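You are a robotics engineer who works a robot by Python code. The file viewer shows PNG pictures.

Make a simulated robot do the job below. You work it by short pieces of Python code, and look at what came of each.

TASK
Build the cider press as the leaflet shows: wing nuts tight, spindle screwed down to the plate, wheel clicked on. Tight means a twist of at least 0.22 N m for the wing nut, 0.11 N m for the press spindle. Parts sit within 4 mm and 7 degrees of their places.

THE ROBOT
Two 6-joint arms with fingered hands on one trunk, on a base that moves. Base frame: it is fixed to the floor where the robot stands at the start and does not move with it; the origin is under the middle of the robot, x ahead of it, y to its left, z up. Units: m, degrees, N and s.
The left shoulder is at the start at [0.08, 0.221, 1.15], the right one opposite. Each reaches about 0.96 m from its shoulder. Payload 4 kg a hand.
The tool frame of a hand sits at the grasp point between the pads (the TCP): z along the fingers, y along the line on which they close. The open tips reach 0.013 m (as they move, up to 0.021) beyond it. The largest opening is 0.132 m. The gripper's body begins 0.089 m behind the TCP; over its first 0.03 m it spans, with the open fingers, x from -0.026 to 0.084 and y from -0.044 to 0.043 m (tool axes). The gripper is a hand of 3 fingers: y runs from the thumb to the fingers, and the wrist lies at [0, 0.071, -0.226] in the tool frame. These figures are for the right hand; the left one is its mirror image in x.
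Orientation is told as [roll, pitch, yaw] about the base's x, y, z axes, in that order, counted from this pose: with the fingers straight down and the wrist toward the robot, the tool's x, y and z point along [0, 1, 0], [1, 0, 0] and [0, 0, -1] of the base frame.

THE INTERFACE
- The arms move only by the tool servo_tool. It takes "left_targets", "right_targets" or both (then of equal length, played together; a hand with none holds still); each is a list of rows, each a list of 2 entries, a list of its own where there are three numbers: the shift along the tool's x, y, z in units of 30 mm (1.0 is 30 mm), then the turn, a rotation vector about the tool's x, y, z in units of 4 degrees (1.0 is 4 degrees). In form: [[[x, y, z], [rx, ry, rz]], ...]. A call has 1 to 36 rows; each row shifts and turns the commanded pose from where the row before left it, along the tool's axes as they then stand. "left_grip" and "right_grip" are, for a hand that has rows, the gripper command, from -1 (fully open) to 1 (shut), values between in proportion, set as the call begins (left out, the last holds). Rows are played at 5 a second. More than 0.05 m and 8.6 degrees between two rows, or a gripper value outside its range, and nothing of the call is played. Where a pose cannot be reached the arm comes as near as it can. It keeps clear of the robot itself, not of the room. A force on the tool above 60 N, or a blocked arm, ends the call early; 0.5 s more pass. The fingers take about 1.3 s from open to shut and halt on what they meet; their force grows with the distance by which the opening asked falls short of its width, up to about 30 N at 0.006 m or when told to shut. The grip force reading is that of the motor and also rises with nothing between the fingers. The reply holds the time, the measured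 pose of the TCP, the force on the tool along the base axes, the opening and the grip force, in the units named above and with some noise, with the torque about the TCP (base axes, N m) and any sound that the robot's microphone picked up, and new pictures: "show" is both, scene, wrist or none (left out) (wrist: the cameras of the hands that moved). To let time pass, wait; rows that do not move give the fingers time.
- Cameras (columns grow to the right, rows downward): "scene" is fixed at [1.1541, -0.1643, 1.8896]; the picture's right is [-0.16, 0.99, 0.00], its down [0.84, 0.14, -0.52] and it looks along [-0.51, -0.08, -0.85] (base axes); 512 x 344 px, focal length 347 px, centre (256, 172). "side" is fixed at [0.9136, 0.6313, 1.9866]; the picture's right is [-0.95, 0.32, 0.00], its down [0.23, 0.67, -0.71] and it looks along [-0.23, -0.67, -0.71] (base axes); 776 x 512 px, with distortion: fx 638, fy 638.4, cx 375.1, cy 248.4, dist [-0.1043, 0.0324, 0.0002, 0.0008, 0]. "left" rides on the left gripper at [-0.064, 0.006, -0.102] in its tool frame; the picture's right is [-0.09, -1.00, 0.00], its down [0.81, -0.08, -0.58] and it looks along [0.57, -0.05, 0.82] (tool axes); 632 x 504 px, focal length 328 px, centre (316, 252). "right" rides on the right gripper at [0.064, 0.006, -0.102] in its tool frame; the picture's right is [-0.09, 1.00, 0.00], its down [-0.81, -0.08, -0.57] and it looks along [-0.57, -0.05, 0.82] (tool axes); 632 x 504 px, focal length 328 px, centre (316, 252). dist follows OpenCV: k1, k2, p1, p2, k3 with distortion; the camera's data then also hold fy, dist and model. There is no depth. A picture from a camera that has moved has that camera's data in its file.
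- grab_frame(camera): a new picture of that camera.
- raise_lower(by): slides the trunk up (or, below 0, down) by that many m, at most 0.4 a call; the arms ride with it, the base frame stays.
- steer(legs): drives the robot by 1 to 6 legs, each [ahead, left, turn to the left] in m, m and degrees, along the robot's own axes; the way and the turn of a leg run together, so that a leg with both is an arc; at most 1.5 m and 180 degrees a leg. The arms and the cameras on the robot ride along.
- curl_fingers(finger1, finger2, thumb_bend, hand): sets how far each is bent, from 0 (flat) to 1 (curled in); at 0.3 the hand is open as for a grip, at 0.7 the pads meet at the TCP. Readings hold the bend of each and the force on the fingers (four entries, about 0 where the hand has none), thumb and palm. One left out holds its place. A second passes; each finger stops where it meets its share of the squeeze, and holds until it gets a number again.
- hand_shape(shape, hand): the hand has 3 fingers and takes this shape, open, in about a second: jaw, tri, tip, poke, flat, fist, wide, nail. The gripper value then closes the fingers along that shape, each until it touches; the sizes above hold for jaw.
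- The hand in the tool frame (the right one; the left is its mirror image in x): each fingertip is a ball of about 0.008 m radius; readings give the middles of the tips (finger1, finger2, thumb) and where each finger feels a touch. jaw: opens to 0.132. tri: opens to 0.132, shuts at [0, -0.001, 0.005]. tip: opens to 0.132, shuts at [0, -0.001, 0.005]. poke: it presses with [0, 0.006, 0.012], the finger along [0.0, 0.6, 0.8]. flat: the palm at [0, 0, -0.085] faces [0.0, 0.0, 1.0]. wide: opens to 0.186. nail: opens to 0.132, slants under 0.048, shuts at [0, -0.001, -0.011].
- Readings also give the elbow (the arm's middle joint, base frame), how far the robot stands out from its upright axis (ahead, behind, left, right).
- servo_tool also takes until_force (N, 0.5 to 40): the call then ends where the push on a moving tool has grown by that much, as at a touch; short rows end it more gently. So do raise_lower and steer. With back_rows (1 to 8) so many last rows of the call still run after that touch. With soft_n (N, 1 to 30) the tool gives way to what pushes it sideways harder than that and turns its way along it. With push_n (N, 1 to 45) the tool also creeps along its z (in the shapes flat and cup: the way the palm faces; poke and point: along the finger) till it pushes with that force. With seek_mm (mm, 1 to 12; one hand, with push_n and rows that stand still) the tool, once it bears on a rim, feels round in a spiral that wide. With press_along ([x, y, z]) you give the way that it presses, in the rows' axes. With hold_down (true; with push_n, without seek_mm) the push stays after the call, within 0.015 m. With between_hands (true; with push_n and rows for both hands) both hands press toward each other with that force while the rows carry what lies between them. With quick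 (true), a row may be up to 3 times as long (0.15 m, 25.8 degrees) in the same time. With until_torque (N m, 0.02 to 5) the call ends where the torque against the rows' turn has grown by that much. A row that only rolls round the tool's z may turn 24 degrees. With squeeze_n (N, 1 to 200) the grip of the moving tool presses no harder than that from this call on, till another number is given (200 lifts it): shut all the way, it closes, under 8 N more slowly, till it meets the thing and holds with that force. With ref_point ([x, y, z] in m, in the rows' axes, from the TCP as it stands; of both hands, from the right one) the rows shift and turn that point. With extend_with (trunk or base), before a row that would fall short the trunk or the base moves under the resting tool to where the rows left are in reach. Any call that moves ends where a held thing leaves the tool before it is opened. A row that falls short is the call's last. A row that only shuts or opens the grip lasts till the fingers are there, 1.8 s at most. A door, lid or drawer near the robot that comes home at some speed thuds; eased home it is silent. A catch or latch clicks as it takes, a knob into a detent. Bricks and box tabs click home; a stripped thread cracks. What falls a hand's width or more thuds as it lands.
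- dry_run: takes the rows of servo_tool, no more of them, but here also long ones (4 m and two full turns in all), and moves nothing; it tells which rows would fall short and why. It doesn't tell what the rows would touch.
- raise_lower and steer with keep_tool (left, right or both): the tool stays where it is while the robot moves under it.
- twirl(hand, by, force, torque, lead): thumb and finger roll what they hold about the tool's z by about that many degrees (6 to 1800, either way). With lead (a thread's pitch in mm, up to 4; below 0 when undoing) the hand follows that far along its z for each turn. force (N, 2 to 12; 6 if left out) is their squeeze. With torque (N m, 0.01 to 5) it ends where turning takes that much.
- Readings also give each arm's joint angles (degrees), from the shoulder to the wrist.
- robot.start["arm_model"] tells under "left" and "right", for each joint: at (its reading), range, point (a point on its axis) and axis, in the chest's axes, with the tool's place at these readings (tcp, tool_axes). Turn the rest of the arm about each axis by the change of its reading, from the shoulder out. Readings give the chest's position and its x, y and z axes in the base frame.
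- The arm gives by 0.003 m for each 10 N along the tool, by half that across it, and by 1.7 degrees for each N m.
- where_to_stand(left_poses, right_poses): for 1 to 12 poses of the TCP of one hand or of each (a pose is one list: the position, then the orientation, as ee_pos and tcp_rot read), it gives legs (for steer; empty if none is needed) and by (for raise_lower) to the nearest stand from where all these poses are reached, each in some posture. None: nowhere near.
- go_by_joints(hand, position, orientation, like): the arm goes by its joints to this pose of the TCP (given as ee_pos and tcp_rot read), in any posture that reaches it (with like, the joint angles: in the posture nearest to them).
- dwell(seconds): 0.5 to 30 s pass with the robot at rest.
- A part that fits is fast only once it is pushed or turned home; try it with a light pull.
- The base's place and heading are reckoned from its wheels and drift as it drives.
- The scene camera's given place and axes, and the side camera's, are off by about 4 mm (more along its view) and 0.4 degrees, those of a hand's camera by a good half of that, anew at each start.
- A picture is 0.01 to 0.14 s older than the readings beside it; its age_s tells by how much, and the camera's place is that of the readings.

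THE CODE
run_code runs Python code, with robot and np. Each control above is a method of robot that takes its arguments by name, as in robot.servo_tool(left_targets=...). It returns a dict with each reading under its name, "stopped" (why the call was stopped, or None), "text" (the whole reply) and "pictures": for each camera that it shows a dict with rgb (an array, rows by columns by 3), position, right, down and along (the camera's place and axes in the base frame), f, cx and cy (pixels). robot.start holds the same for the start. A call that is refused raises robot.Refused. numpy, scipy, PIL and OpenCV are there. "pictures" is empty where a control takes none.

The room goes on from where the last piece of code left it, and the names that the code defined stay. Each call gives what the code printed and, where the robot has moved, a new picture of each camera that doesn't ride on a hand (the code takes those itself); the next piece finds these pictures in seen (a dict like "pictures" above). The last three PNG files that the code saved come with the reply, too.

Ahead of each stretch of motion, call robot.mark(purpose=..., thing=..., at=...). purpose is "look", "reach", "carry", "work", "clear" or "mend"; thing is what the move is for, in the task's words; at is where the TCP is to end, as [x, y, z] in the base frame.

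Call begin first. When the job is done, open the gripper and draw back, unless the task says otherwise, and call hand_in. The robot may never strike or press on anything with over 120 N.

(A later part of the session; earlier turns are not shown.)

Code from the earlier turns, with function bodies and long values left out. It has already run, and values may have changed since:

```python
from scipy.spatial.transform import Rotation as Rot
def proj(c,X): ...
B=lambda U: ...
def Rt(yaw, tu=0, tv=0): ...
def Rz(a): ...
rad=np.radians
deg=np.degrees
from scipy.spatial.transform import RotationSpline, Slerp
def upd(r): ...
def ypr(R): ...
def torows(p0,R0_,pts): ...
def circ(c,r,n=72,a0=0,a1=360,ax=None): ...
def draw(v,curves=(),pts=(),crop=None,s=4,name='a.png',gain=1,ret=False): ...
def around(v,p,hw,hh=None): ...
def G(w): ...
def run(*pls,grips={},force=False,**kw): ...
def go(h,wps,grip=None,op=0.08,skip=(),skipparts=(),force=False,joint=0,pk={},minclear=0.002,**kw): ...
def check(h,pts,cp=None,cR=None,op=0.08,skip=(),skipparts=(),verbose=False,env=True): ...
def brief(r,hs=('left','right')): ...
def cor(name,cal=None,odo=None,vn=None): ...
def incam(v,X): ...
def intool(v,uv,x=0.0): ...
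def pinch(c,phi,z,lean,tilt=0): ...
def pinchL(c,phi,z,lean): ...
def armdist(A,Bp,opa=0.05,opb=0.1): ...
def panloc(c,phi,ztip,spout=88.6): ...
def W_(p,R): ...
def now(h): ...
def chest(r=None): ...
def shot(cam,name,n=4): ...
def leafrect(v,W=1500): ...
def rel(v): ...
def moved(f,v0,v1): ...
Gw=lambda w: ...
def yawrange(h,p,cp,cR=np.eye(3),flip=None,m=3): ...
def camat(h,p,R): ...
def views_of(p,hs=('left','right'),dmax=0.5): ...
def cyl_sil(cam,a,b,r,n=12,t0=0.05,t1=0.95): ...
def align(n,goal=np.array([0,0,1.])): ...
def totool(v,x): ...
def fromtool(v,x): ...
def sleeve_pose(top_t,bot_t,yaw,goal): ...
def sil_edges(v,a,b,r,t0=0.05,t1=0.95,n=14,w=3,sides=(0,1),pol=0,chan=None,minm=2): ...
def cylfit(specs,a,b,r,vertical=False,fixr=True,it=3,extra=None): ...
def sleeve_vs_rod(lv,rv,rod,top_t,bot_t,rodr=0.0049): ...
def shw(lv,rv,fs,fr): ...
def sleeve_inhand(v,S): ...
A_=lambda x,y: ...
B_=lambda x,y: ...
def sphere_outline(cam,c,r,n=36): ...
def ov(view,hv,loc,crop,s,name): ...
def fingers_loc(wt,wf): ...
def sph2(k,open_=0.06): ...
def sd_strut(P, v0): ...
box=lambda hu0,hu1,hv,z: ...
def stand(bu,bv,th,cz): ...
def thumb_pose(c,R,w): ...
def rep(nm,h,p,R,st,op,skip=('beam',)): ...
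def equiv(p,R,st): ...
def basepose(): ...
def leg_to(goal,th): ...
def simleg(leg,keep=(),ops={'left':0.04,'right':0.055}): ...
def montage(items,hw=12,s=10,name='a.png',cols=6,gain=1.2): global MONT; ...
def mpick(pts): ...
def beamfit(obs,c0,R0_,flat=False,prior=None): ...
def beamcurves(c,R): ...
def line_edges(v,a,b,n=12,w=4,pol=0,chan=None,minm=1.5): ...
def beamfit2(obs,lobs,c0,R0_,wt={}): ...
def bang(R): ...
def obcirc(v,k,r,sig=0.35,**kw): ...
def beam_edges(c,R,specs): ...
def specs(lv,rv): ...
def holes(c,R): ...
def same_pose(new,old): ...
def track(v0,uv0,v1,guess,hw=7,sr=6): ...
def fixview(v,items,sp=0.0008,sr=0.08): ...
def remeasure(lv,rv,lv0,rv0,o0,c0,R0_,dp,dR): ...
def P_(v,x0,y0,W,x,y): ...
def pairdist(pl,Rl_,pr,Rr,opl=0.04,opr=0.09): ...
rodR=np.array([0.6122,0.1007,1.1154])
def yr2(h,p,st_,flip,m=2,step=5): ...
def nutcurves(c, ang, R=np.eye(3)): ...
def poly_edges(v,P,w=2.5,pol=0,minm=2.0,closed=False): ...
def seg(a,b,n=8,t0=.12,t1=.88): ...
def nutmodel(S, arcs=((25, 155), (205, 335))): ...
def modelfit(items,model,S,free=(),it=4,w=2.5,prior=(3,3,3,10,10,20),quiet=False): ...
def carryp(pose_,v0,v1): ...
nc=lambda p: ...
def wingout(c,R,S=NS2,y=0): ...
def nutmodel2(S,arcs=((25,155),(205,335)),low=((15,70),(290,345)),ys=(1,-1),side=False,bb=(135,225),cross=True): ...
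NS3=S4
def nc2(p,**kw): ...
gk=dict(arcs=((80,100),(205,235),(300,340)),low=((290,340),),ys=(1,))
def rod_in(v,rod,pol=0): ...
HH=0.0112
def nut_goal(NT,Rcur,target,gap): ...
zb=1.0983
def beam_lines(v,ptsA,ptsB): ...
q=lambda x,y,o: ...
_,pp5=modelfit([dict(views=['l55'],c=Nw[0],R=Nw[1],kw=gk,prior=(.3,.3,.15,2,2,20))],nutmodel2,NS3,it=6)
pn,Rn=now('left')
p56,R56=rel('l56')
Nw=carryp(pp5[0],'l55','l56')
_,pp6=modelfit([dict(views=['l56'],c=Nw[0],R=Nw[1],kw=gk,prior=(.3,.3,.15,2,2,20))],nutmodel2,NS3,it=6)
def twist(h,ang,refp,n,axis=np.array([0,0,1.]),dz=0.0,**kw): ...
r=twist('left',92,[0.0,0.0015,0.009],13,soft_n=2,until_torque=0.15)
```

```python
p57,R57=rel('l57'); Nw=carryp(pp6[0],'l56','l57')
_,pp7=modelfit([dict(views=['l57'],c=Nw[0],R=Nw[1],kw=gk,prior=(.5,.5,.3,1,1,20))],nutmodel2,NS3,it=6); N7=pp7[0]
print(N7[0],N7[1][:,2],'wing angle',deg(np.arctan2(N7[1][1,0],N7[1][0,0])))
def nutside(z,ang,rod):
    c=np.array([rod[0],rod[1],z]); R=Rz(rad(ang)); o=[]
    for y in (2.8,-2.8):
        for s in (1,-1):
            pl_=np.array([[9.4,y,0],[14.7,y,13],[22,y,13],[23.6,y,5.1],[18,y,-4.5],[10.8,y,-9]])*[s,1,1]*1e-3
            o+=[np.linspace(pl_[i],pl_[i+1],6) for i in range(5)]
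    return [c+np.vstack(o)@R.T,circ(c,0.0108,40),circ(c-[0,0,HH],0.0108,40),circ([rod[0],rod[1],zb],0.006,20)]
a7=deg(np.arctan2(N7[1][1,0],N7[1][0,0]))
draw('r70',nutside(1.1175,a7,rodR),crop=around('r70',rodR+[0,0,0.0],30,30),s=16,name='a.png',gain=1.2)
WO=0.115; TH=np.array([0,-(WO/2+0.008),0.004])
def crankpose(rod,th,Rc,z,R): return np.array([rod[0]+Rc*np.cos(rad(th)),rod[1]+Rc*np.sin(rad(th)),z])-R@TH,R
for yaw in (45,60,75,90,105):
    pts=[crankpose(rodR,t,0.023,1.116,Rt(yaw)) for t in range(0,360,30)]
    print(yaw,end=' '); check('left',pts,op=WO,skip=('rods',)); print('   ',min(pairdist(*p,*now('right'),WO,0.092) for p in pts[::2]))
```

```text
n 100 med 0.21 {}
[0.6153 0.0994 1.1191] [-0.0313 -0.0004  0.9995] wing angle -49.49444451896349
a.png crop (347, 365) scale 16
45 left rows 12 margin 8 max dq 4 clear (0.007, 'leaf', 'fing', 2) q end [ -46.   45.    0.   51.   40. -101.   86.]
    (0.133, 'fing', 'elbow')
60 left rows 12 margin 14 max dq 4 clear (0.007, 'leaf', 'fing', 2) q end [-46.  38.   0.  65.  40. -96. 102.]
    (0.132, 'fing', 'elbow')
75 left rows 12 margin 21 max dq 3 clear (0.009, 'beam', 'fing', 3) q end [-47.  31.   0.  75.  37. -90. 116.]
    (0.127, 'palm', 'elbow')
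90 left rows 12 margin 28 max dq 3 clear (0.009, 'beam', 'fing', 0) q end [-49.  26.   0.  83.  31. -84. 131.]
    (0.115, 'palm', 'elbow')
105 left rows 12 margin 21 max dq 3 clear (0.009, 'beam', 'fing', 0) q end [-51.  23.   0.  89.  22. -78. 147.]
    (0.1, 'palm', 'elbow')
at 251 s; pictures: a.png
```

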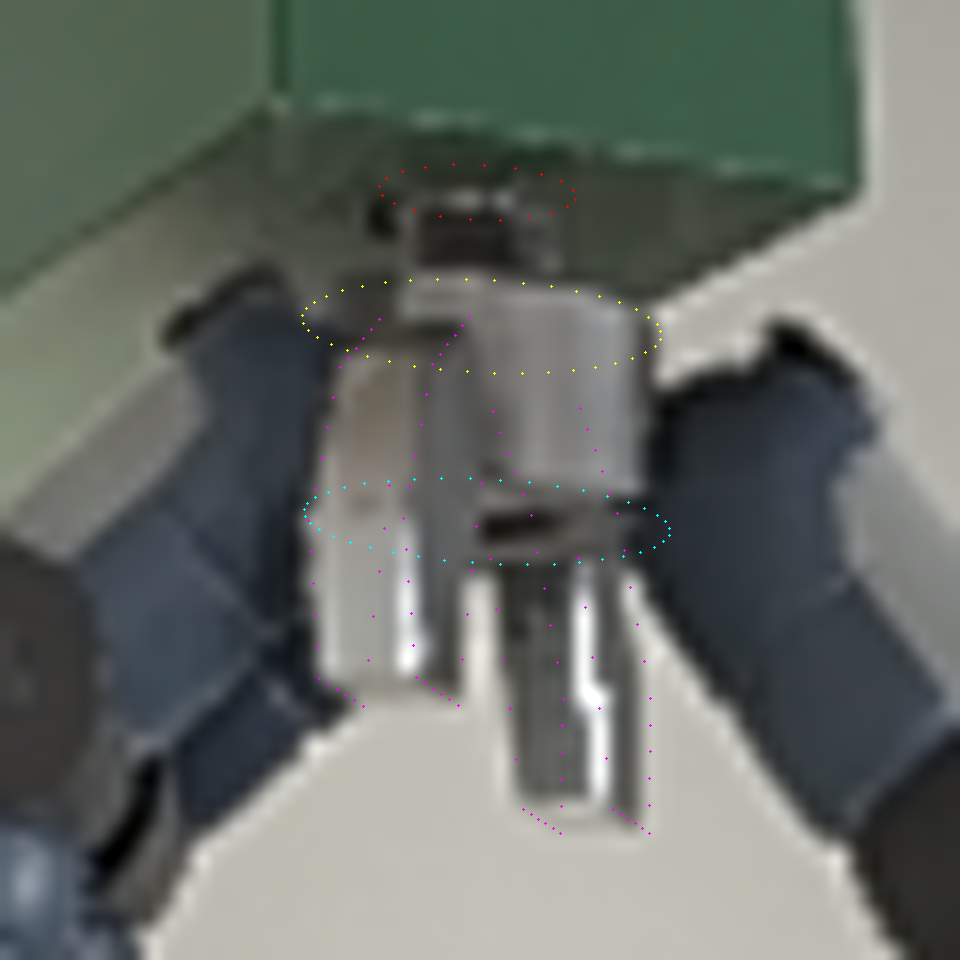

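```python
YC=95; RC=Rt(YC); rodRc=np.array([0.6127,0.1005,1.1154])
def thumb_path(h,t0,t1,yaw1,n,w0,w1,lead=2,nopen=6):
    """open from w0 to w1 while the thumb tip goes t0->t1 and the hand turns to yaw1"""
    p0,R0_=now(h); sl=Slerp([0,1],Rot.from_matrix([R0_,Rt(yaw1)])); pts=[(p0,R0_)]*lead; ops=[]
    for i in range(1,n+1):
        s=i/n; s=s*s*(3-2*s)*0.5+0.5*s; wv=w0+(w1-w0)*min(1,i/nopen); R=sl(s).as_matrix()
        pts.append((t0+(t1-t0)*min(1,1.6*s)-R@np.array([0,-(wv/2+0.008),0.004]),R))
    return dict(h=h,p0=p0,R0=R0_,pts=pts)
pn,Rn=now('left'); t0=pn+Rn@np.array([0,-0.0156,0.004]); t1=crankpose(rodRc,188,0.023,1.1225,RC)[0]+RC@TH
A=thumb_path('left',t0,t1,YC,11,0.0152,WO,lead=2,nopen=8)
check('left',A['pts'],op=WO,skip=('rods','beam'),verbose=True)
for p,R in A['pts']: print((p-rodRc).round(4),ypr(R)[2], 'thumb at full opening',((p+R@TH-rodRc)*1000).round(0))
pts=[crankpose(rodRc,t,0.023,1.116,RC) for t in range(0,360,30)]; check('left',pts,op=WO,skip=('rods','beam'))
```

```text
0 [0.613 0.1   1.122] [ -54.   44.    0.   54.   37. -110.   78.] 5 (0.082, 'basket', 'fing')
1 [0.613 0.1   1.122] [ -54.   44.    0.   54.   37. -110.   78.] 5 (0.082, 'basket', 'fing')
2 [0.617 0.104 1.123] [ -53.   43.    0.   56.   38. -109.   81.] 6 (0.081, 'basket', 'fing')
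3 [0.62  0.11  1.124] [ -52.   41.    0.   59.   39. -107.   86.] 8 (0.08, 'basket', 'fing')
4 [0.622 0.117 1.124] [ -51.   39.    0.   63.   39. -105.   92.] 10 (0.075, 'leaf', 'fing')
5 [0.621 0.126 1.125] [ -51.   36.    0.   68.   39. -103.   98.] 12 (0.069, 'leaf', 'fing')
6 [0.618 0.135 1.126] [ -50.   33.    0.   73.   39. -100.  105.] 15 (0.063, 'leaf', 'fing')
7 [0.614 0.145 1.127] [-50.  30.   0.  79.  38. -97. 112.] 18 (0.057, 'leaf', 'fing')
8 [0.608 0.154 1.127] [-49.  27.   0.  84.  36. -94. 119.] 21 (0.053, 'leaf', 'fing')
9 [0.602 0.162 1.127] [-49.  24.   0.  88.  34. -91. 125.] 24 (0.054, 'leaf', 'fing')
10 [0.595 0.163 1.127] [-50.  22.   0.  91.  32. -88. 131.] 27 (0.063, 'plate', 'fing')
11 [0.589 0.163 1.127] [-51.  21.   0.  93.  29. -86. 136.] 29 (0.063, 'plate', 'fing')
12 [0.584 0.163 1.126] [-52.  20.   0.  95.  27. -84. 140.] 31 (0.064, 'plate', 'fing')
left rows 13 margin 5 max dq 7 clear (0.053, 'leaf', 'fing', 8) q end [-52.  20.   0.  95.  27. -84. 140.]
[ 0.0006 -0.0005  0.0068] 25.69 thumb at full opening [-58. -29.   0.]
[ 0.0006 -0.0005  0.0068] 25.69 thumb at full opening [-58. -29.   0.]
[0.0046 0.0039 0.0075] 29.65 thumb at full opening [-52. -28.   1.]
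[0.0075 0.0097 0.0083] 35.02 thumb at full opening [-46. -28.   2.]
[0.0088 0.0169 0.0091] 41.48 thumb at full opening [-40. -26.   3.]
[0.0083 0.0253 0.01  ] 48.72 thumb at full opening [-35. -24.   4.]
[0.0058 0.0345 0.0108] 56.43 thumb at full opening [-30. -20.   5.]
[0.0012 0.0441 0.0116] 64.29 thumb at full opening [-27. -15.   6.]
[-0.0045  0.0531  0.012 ] 71.99 thumb at full opening [-25.  -9.   7.]
[-0.0105  0.0611  0.0118] 79.23 thumb at full opening [-23.  -3.   7.]
[-0.0178  0.0621  0.0115] 85.68 thumb at full opening [-23.  -3.   7.]
[-0.024   0.0623  0.0113] 91.04 thumb at full opening [-23.  -3.   7.]
[-0.0285  0.062   0.0111] 95.0 thumb at full opening [-23.  -3.   7.]
left rows 12 margin 30 max dq 3 clear (0.037, 'leaf', 'fing', 1) q end [-49.  25.   0.  86.  28. -82. 137.]
at 251 s; pictures: none, as the robot has not moved
```

```python
robot.mark(purpose='work',thing='wing nut',at=[float(x) for x in B(A['pts'][-1][0])])
r=run(A,grips={'left':G(WO)})
print(r['left_fingertips'],r['left_finger forces'])
shot('left','l58'); shot('right','r71')
p58,R58=rel('l58'); tb=p58+R58@np.array(r['left_fingertips'][2]); print('thumb',(tb-rodRc)*1000)
def ball(v,c,r_=0.008):
    d=cor(v)['position']-c; d/=np.linalg.norm(d); return circ(c,r_,30,ax=align(np.array([0,0,1.]),d))
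draw('r71',nutside(1.1175,a7,rodR)+[ball('r71',tb)],crop=around('r71',rodR+[0,0,0.01],50,45),s=10,name='a.png',gain=1.2)
draw('l58',nutside(1.1175,a7,rodRc)+[ball('l58',tb)],crop=(300,120,632,400),s=3,name='b.png',gain=1.3)
```

```text
left T [0.5837 0.1635 1.1283] [-0.  -0.1 95.3] F [-0.4  0.2 -0.4] M [0.021 0.008 0.02 ] w 0.1138 gf 0.1 q [-52  20   0  96  26 -84 141]
  at [0.5826 0.1614 1.1284] [ 0.06 -0.05 95.26] err mm [-1.6 -1.2  1.9]
[[-0.0117, 0.0653, 0.0048], [0.0119, 0.065, 0.0045], [0.0009, -0.0677, 0.0039]] [0.0, 0.0, 0.0, 0.0, 0.1, 0.1]
thumb [-24.8022  -6.6403   9.0515]
a.png crop (327, 361) scale 10
b.png crop (300, 120) scale 3
at 256 s; pictures: scene, side, a.png, b.png
```

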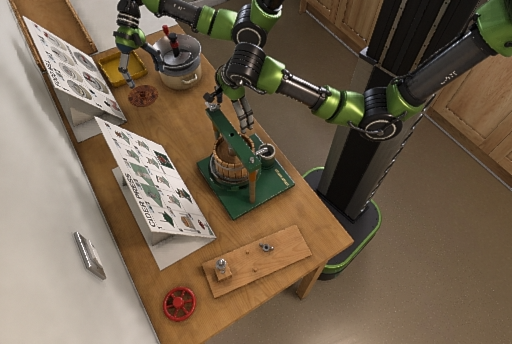

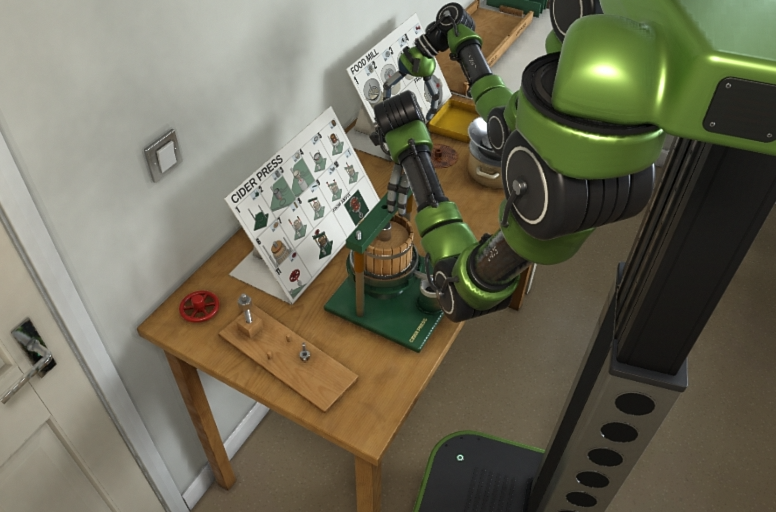

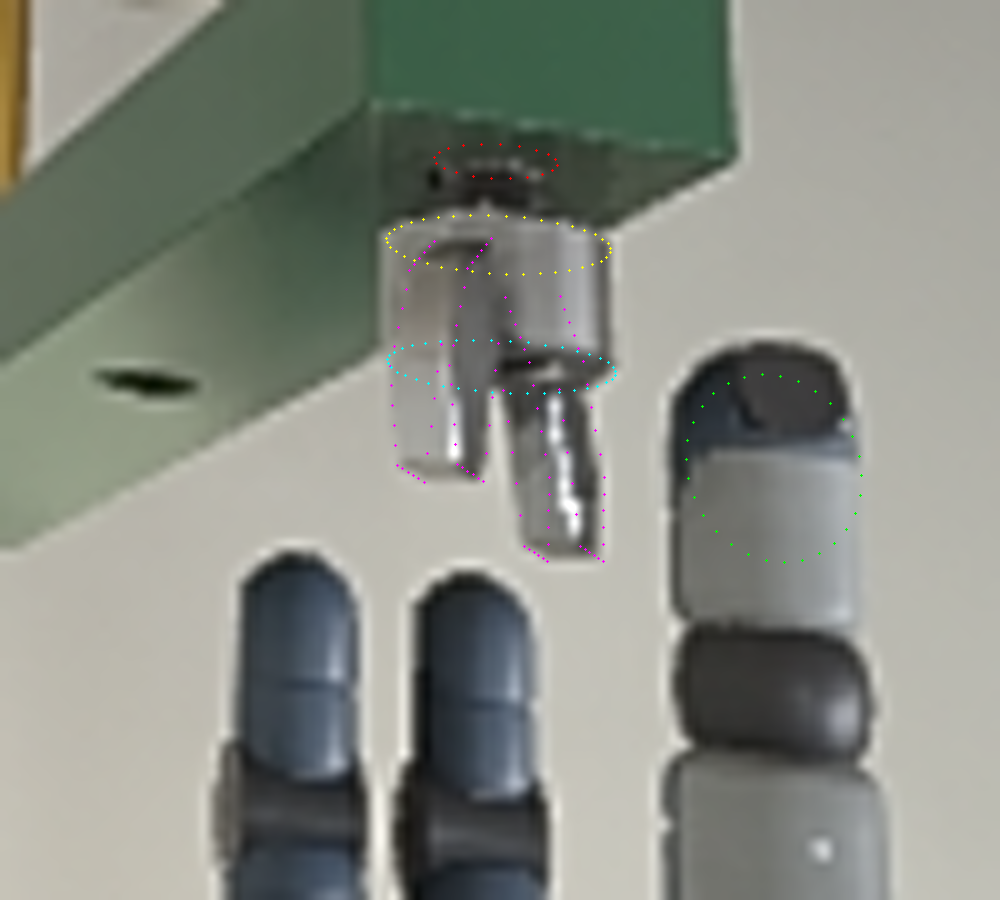

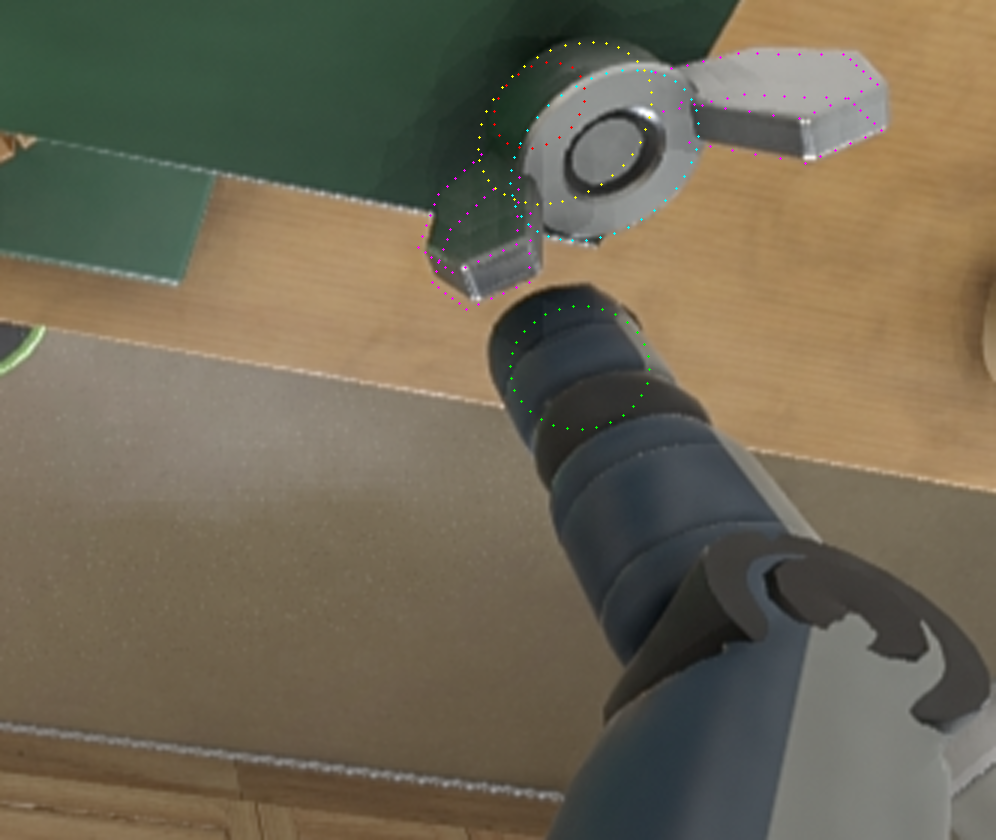

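```python
def crank(h,rel0,Rc,ang,dz,per=16,**kw):
    """rel0: thumb minus axis (xy, m) now; clockwise by ang; returns reply and the commanded rel at the end"""
    p0,R0_=now(h); r0=np.hypot(*rel0[:2]); a0=np.arctan2(rel0[1],rel0[0]); n=int(np.ceil(ang/360*per)); pts=[]
    for i in range(1,n+1):
        a=a0-rad(ang)*i/n; rr=r0+(Rc-r0)*min(1,i/2); pts.append((p0+np.array([rr*np.cos(a)-rel0[0],rr*np.sin(a)-rel0[1],-dz*i/n]),R0_))
    r=upd(robot.servo_tool(**{h+'_targets':torows(p0,R0_,pts)},**kw)); brief(r,(h,)); print(r[h+'_finger forces'],r[h+'_fingertips'][2],'rows',n)
    return r,np.array([rr*np.cos(a),rr*np.sin(a)])
rel0=np.array([-0.0233,-0.0040])
r,rel1=crank('left',rel0,0.0225,390,0.0015,until_force=6)
shot('left','l59'); shot('right','r72')
a9=deg(np.arctan2(rel1[1],rel1[0]))-29; print(a9)
draw('r72',nutside(1.1160,a9,rodR),crop=around('r72',rodR+[0,0,0.005],40,35),s=13,name='a.png',gain=1.2)
draw('l59',nutside(1.1160,a9,rodRc),crop=(300,120,632,400),s=3,name='b.png',gain=1.3)
```

```text
left T [0.5849 0.1752 1.1269] [-0.  -0.1 95.3] F [-0.2 -1.6 -0.3] M [-0.012 -0.043 -0.07 ] w 0.1144 gf 0.0 q [-51  19   0  97  27 -85 140]
[0.0, 0.0, 0.1, 0.1, 1.5, 0.1] [-0.0003, -0.066, 0.0046] rows 18
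130.74122852839488
a.png crop (337, 365) scale 13
b.png crop (300, 120) scale 3
at 263 s; pictures: scene, side, a.png, b.png
```

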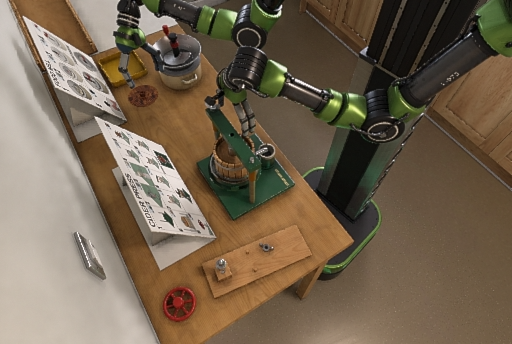

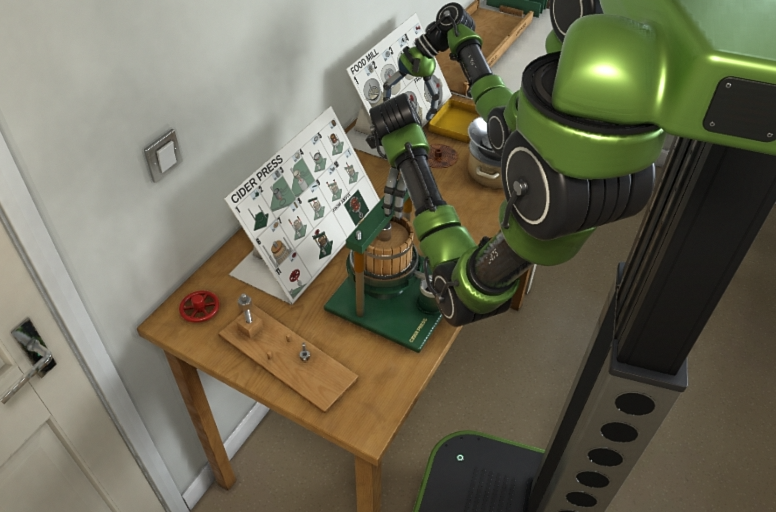

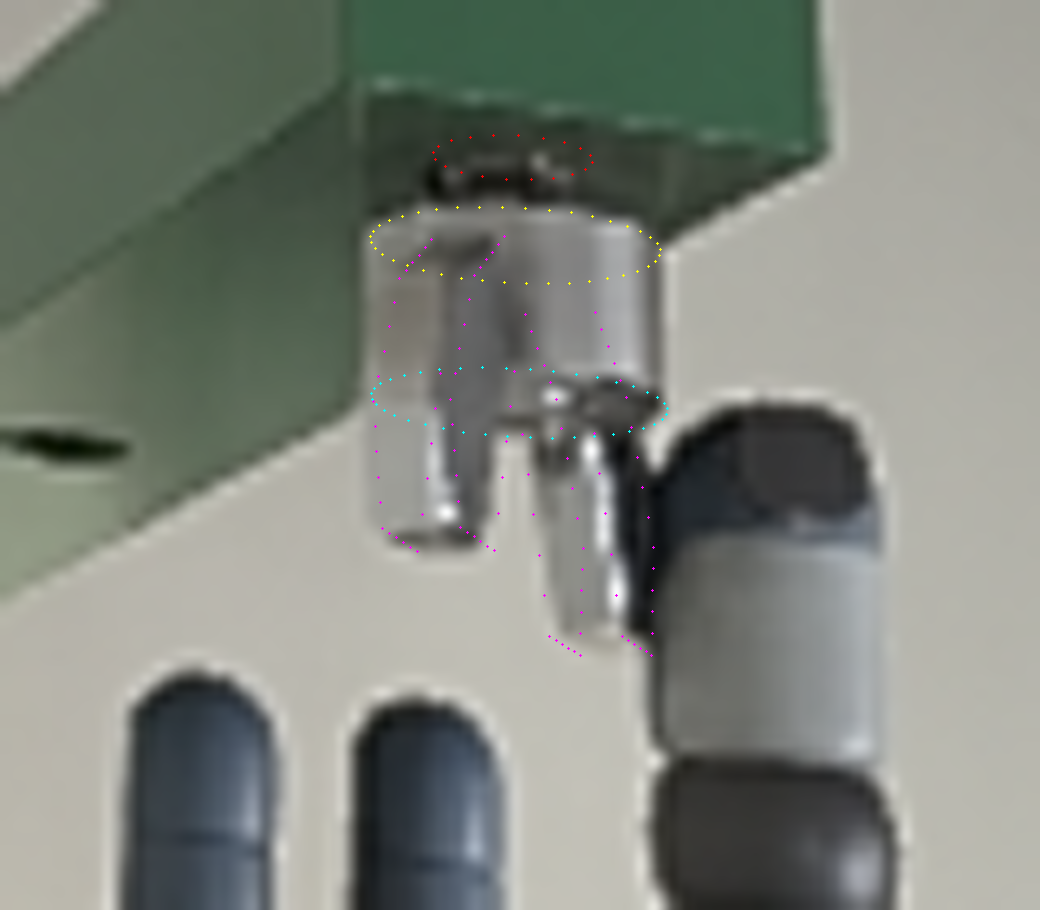

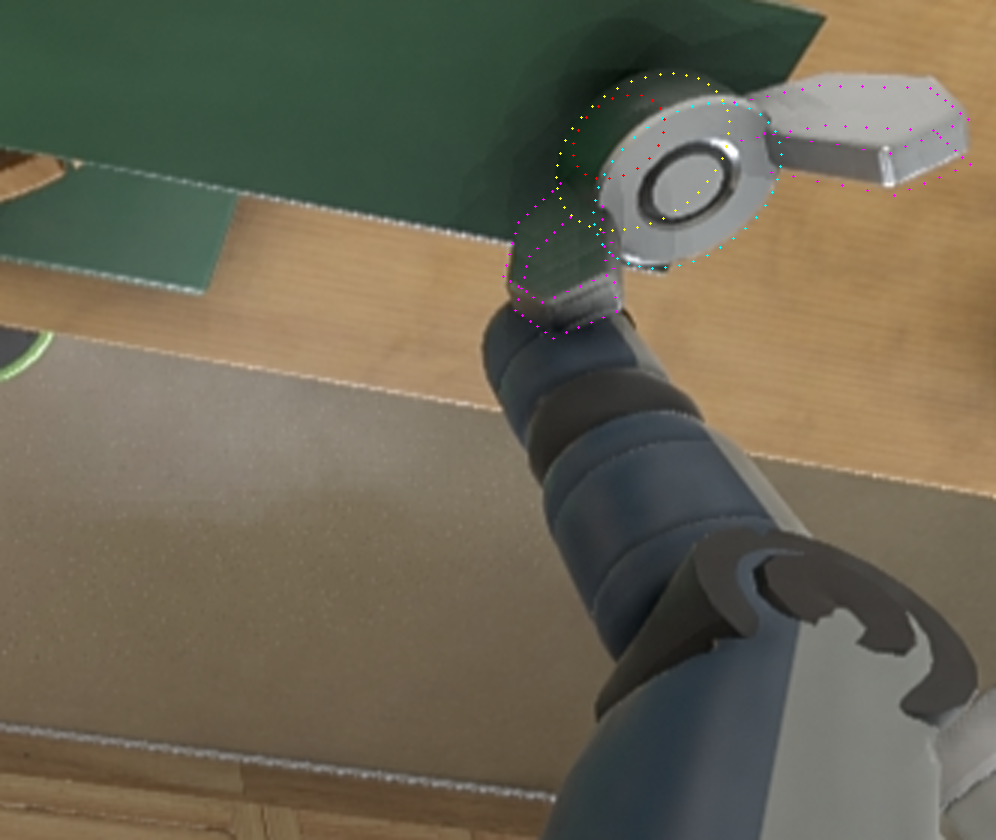

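```python
def zfit(v,P,w=2.5,pol=0):
    """height offset that brings curve P on the picture's edges"""
    dz=0
    for k in range(3):
        Pz=P+[0,0,dz]; E=poly_edges(v,Pz,w if k==0 else 1.5,pol); ii=[e[0] for e in E]; q0=proj(cor(v),Pz[ii]); q1=proj(cor(v),Pz[ii]+[0,0,0.001])
        d=[((e[1]-a)@e[2])/((b-a)@e[2])*1e-3 for e,a,b in zip(E,q0,q1)]; dz+=np.median(d)
    return round(dz*1000,2),round(float(np.std(d))*1000,2),len(d)
def gapR(v,zg,rod=rodR,arc=(-95,-25)):
    hb=zfit(v,circ([rod[0],rod[1],zg-HH],0.0108,12,*arc)); e=zfit(v,seg([0.6318,0.0832,zb],[0.5948,0.0837,zb],14),pol=0)
    print(v,'hub bottom',zg-HH+hb[0]*1e-3,hb,'beam top',zb+e[0]*1e-3,e,'gap',(zg-HH-zb)*1e3+hb[0]-e[0])
gapR('r71',1.1175); gapR('r72',1.116)
draw('r72',[circ([rodR[0],rodR[1],1.116-HH],0.0108,12,-95,-25),seg([0.6318,0.0832,zb],[0.5948,0.0837,zb],14,0,1)],crop=around('r72',rodR+[0,0,-0.012],26,18),s=20,name='a.png',gain=1.4)
```

```text
r71 hub bottom 1.10584 (np.float64(-0.46), 0.32, 12) beam top 1.09991 (np.float64(1.61), 0.2, 14) gap 5.929999999999785
r72 hub bottom 1.10452 (np.float64(-0.28), 0.15, 12) beam top 1.09991 (np.float64(1.61), 0.18, 14) gap 4.60999999999995
a.png crop (350, 364) scale 20
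at 263 s; pictures: a.png
```

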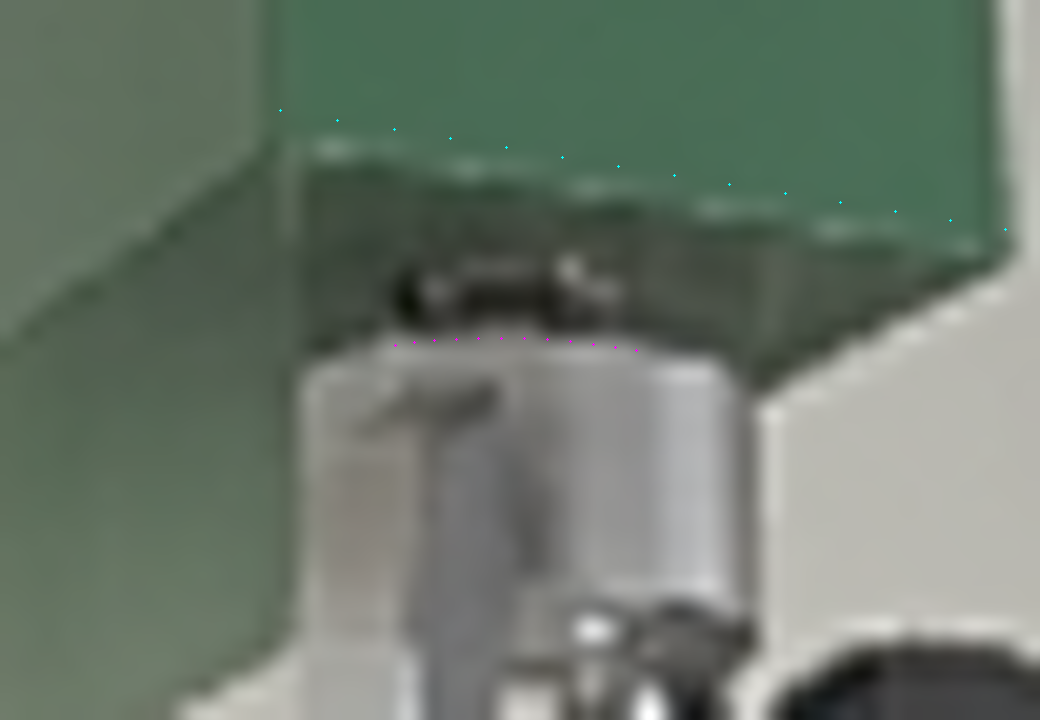

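```python
r,rel2=crank('left',rel1,0.0228,720,0.003,per=14)
shot('right','r73'); gapR('r73',1.113)
shot('left','l60')
a9=deg(np.arctan2(rel2[1],rel2[0]))-29; print(a9)
draw('r73',nutside(1.1130,a9,rodR),crop=around('r73',rodR+[0,0,0.0],40,35),s=13,name='a.png',gain=1.2)
draw('l60',nutside(1.1130,a9,rodRc),crop=(300,120,632,400),s=3,name='b.png',gain=1.3)
```

```text
left T [0.5837 0.1746 1.124 ] [-0.  -0.1 95.3] F [-0.5 -1.4 -0.4] M [-0.027 -0.016 -0.08 ] w 0.1133 gf 0.0 q [-51  18   0  96  27 -85 140]
[0.0, 0.0, 0.0, 0.0, 1.4, 0.0] [-0.0003, -0.066, 0.0046] rows 28
r73 hub bottom 1.10185 (np.float64(0.05), 0.21, 12) beam top 1.09981 (np.float64(1.51), 0.21, 14) gap 2.0399999999998366
130.74122852839488
a.png crop (336, 360) scale 13
b.png crop (300, 120) scale 3
at 269 s; pictures: scene, side, a.png, b.png
```

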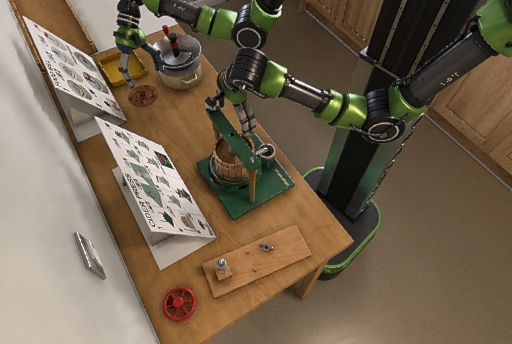

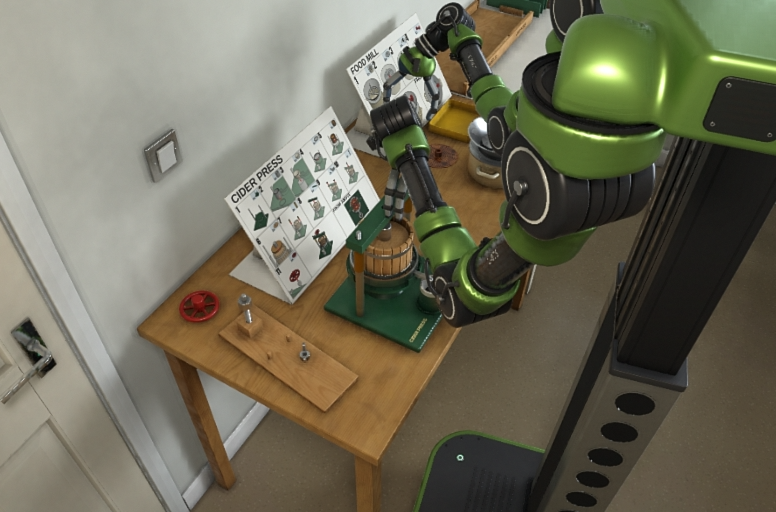

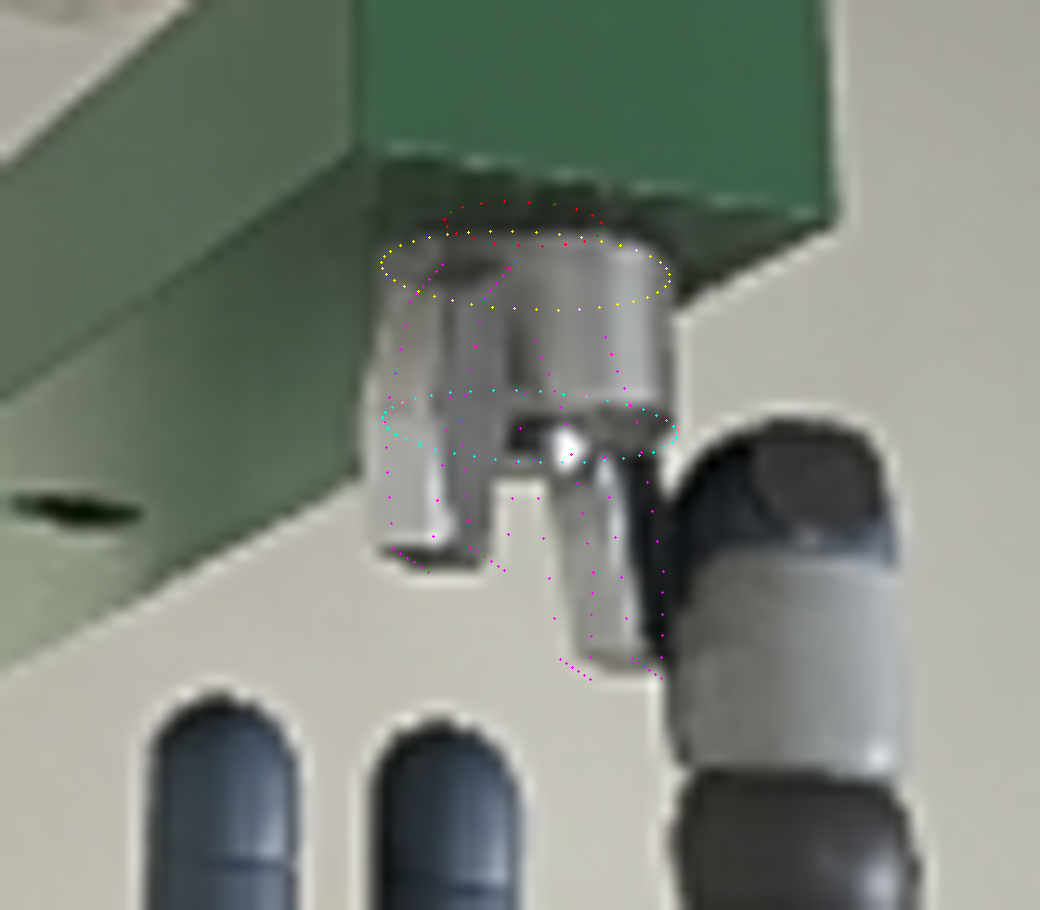

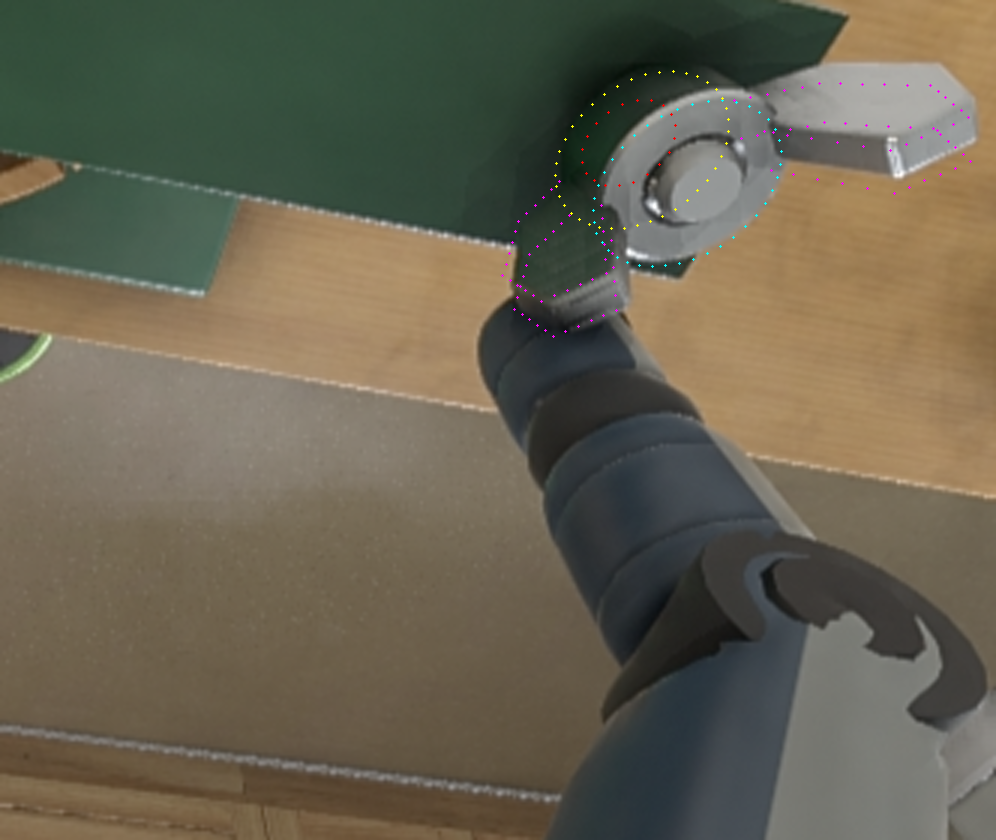

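```python
def relnow(h,pref,relref):
    return relref+(now(h)[0]-pref)[:2]
pref=now('left')[0]; relref=rel2.copy(); rl=rel2.copy(); tot=0
for k in range(3):
    r,rl2=crank('left',rl,0.0228,288,0.0010,per=45,until_force=4.8)
    if r['stopped']: break
    rl=rl2; tot+=288
rn=relnow('left',pref,relref); print('done before',tot,'thumb angle',deg(np.arctan2(rn[1],rn[0])),np.hypot(*rn))
shot('right','r74'); shot('left','l61')
a9=deg(np.arctan2(rn[1],rn[0]))-29; print(a9); gapR('r74',1.111)
draw('r74',nutside(1.111,a9,rodR),crop=around('r74',rodR+[0,0,0.0],40,35),s=13,name='a.png',gain=1.2)
draw('l61',nutside(1.111,a9,rodRc),crop=around('l61',rodRc,150,130),s=3,name='b.png',gain=1.3)
```

```text
left T [0.5911 0.1484 1.1248] [-0.  -0.1 95.7] F [ 1.9 -1.7  0.4] M [ 0.036 -0.005  0.08 ] w 0.1142 gf 0.1 q [-53  22   0  92  26 -82 141]
[0.0, 0.1, 0.0, 0.0, 2.0, 0.0] [0.0, -0.0681, 0.004] rows 36
STOPPED: stopped in row 8 (left hand): the force on the tool changed by as much as was asked; the commanded pose now lies on the row's line, as far along as the tool got
left T [0.582  0.1627 1.1245] [ 0.1 -0.  95.5] F [ 0.9 -5.6  1.5] M [-0.041 -0.017 -0.03 ] w 0.1141 gf 0.0 q [-52  19   0  95  26 -84 141]
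[0.1, 0.0, 0.1, 0.0, 5.1, 0.1] [0.0004, -0.0657, 0.0046] rows 36
done before 288 thumb angle -171.73424382740842 0.023733872407031953
-200.73424382740842
r74 hub bottom 1.0999899999999998 (np.float64(0.19), 0.2, 12) beam top 1.09982 (np.float64(1.52), 0.21, 13) gap 0.16999999999983473
a.png crop (336, 360) scale 13
b.png crop (355, 44) scale 3
at 280 s; pictures: scene, side, a.png, b.png
```

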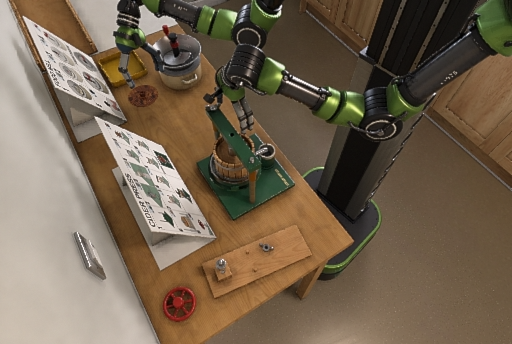

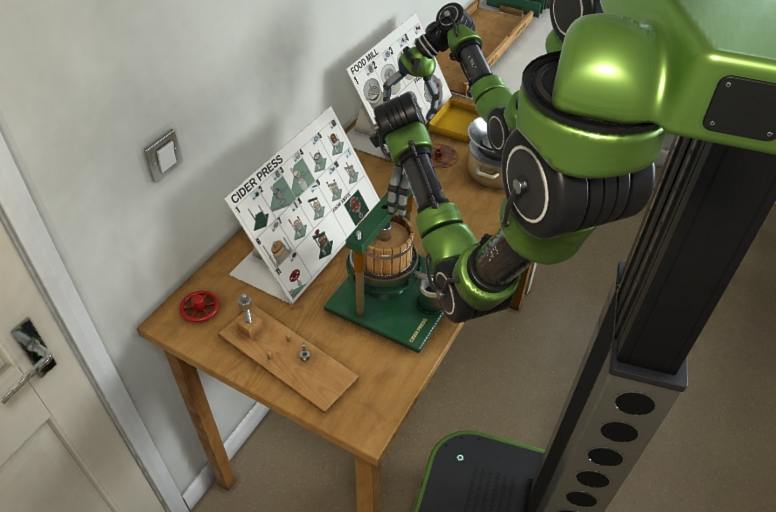

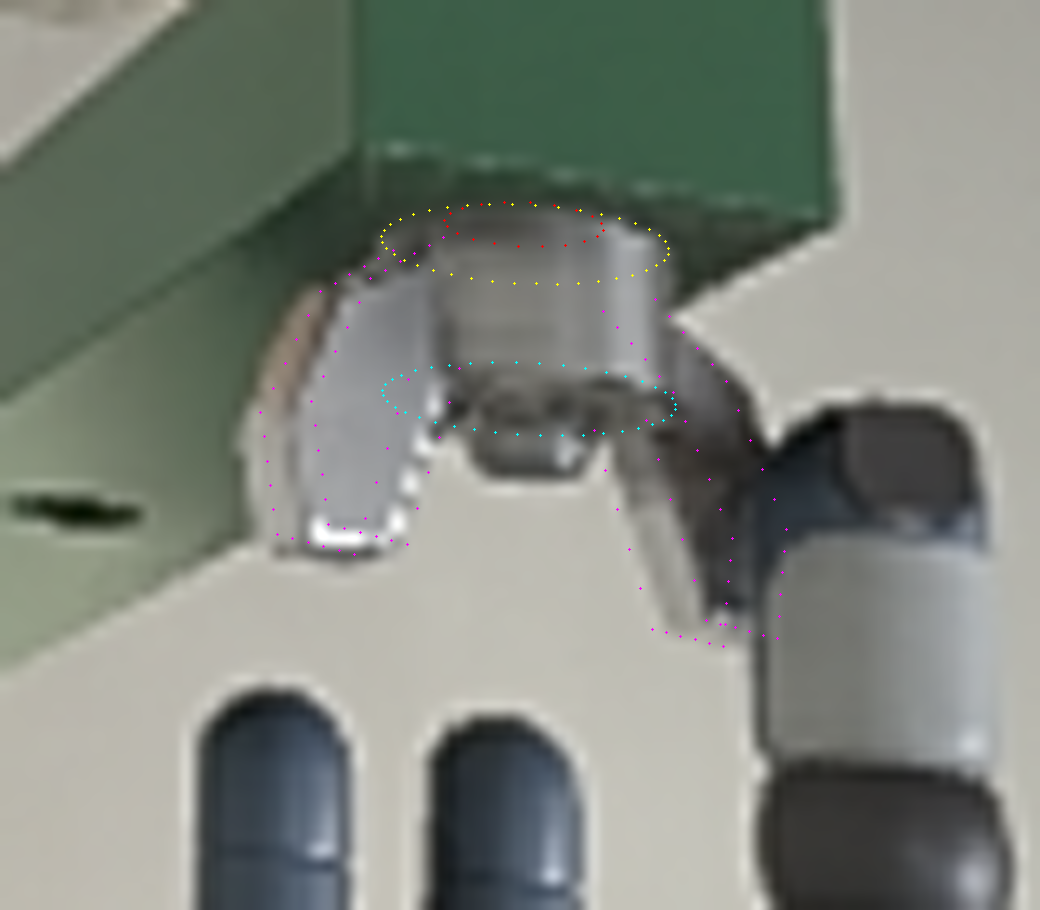

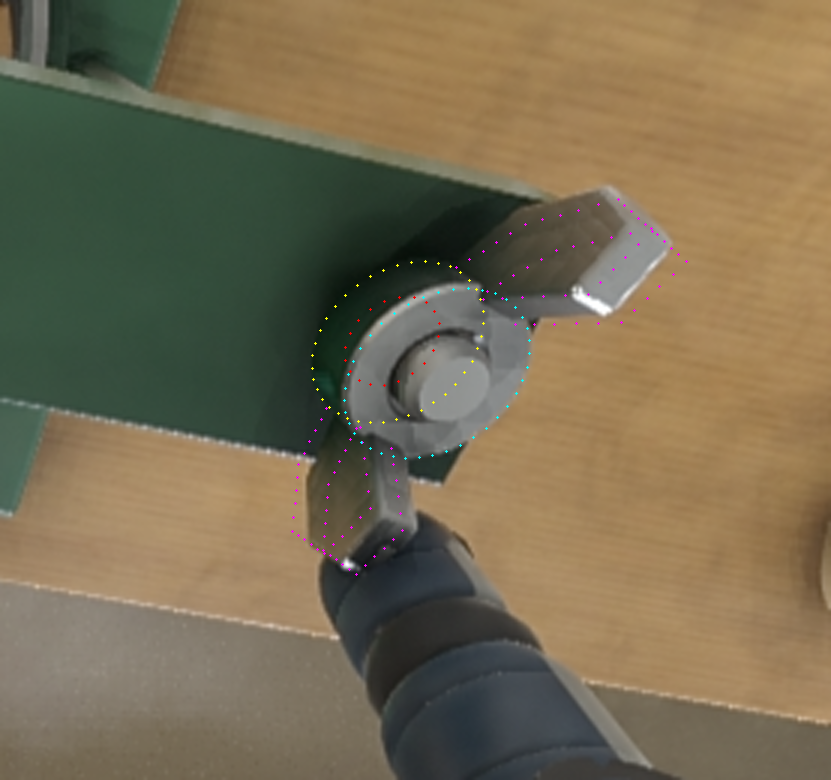

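```python
zb=1.0998; zn=zb+HH
_,pq=modelfit([dict(views=['l61'],c=np.array([rodRc[0],rodRc[1],zn]),R=Rz(rad(-17)),kw=dict(arcs=((30,150),(210,330)),low=(),bb=(179,181)),prior=(2,2,.3,.1,.1,20))],nutmodel2,NS3,it=5)
aw=deg(np.arctan2(pq[0][1][1,0],pq[0][1][0,0])); print(pq[0][0],aw)
Rg=Rt(aw+90); pg=np.array([rodRc[0],rodRc[1],zn])-Rg@np.array([0,0.0018,0.008])
r=go('left',[(pg,Rg)],op=WO,skip=('rods',),pk=dict(step=0.02))
shot('left','l62'); shot('right','r75')
_,pq=modelfit([dict(views=['l62'],c=np.array([rodRc[0],rodRc[1],zn]),R=Rz(rad(aw)),kw=dict(low=((15,70),(290,345)),bb=(179,181)),prior=(2,2,.3,.1,.1,20))],nutmodel2,NS3,it=5)
aw=deg(np.arctan2(pq[0][1][1,0],pq[0][1][0,0])); print(pq[0][0],aw,totool('l62',pq[0][0]),rel('l62')[0])
draw('l62',[nc2(pq[0],bb=(179,181))],crop=around('l62',pq[0][0],90,80),s=6,name='b.png',gain=1.3)
draw('r75',nutside(zn,aw,rodR),crop=around('r75',rodR+[0,0,0.0],70,45),s=8,name='a.png',gain=1.2)
```

```text
n 126 med 0.47 {}
[0.6136 0.1009 1.1117] -12.803700138155214
left rows 6 margin 30 max dq 5 clear (0.008, 'beam', 'fing', 4) q end [-53.  32.   0.  74.  34. -85. 123.]
left T [0.6146 0.1008 1.1175] [ 0.1 -0.3 77.6] F [-0.4  0.1  0.9] M [0.006 0.022 0.02 ] w 0.1147 gf 0.1 q [-54  32   0  74  34 -85 123]
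  at [0.6135 0.1001 1.1176] [ 0.12 -0.29 77.26] err mm [ 1.2  1.3 -1.4]
n 155 med 0.38 {}
[0.6142 0.1004 1.1131] -14.354457935812324 [-0.0007  0.0005  0.0045] [0.6135 0.1001 1.1176]
b.png crop (229, 143) scale 6
a.png crop (307, 350) scale 8
at 281 s; pictures: scene, side, b.png, a.png
```

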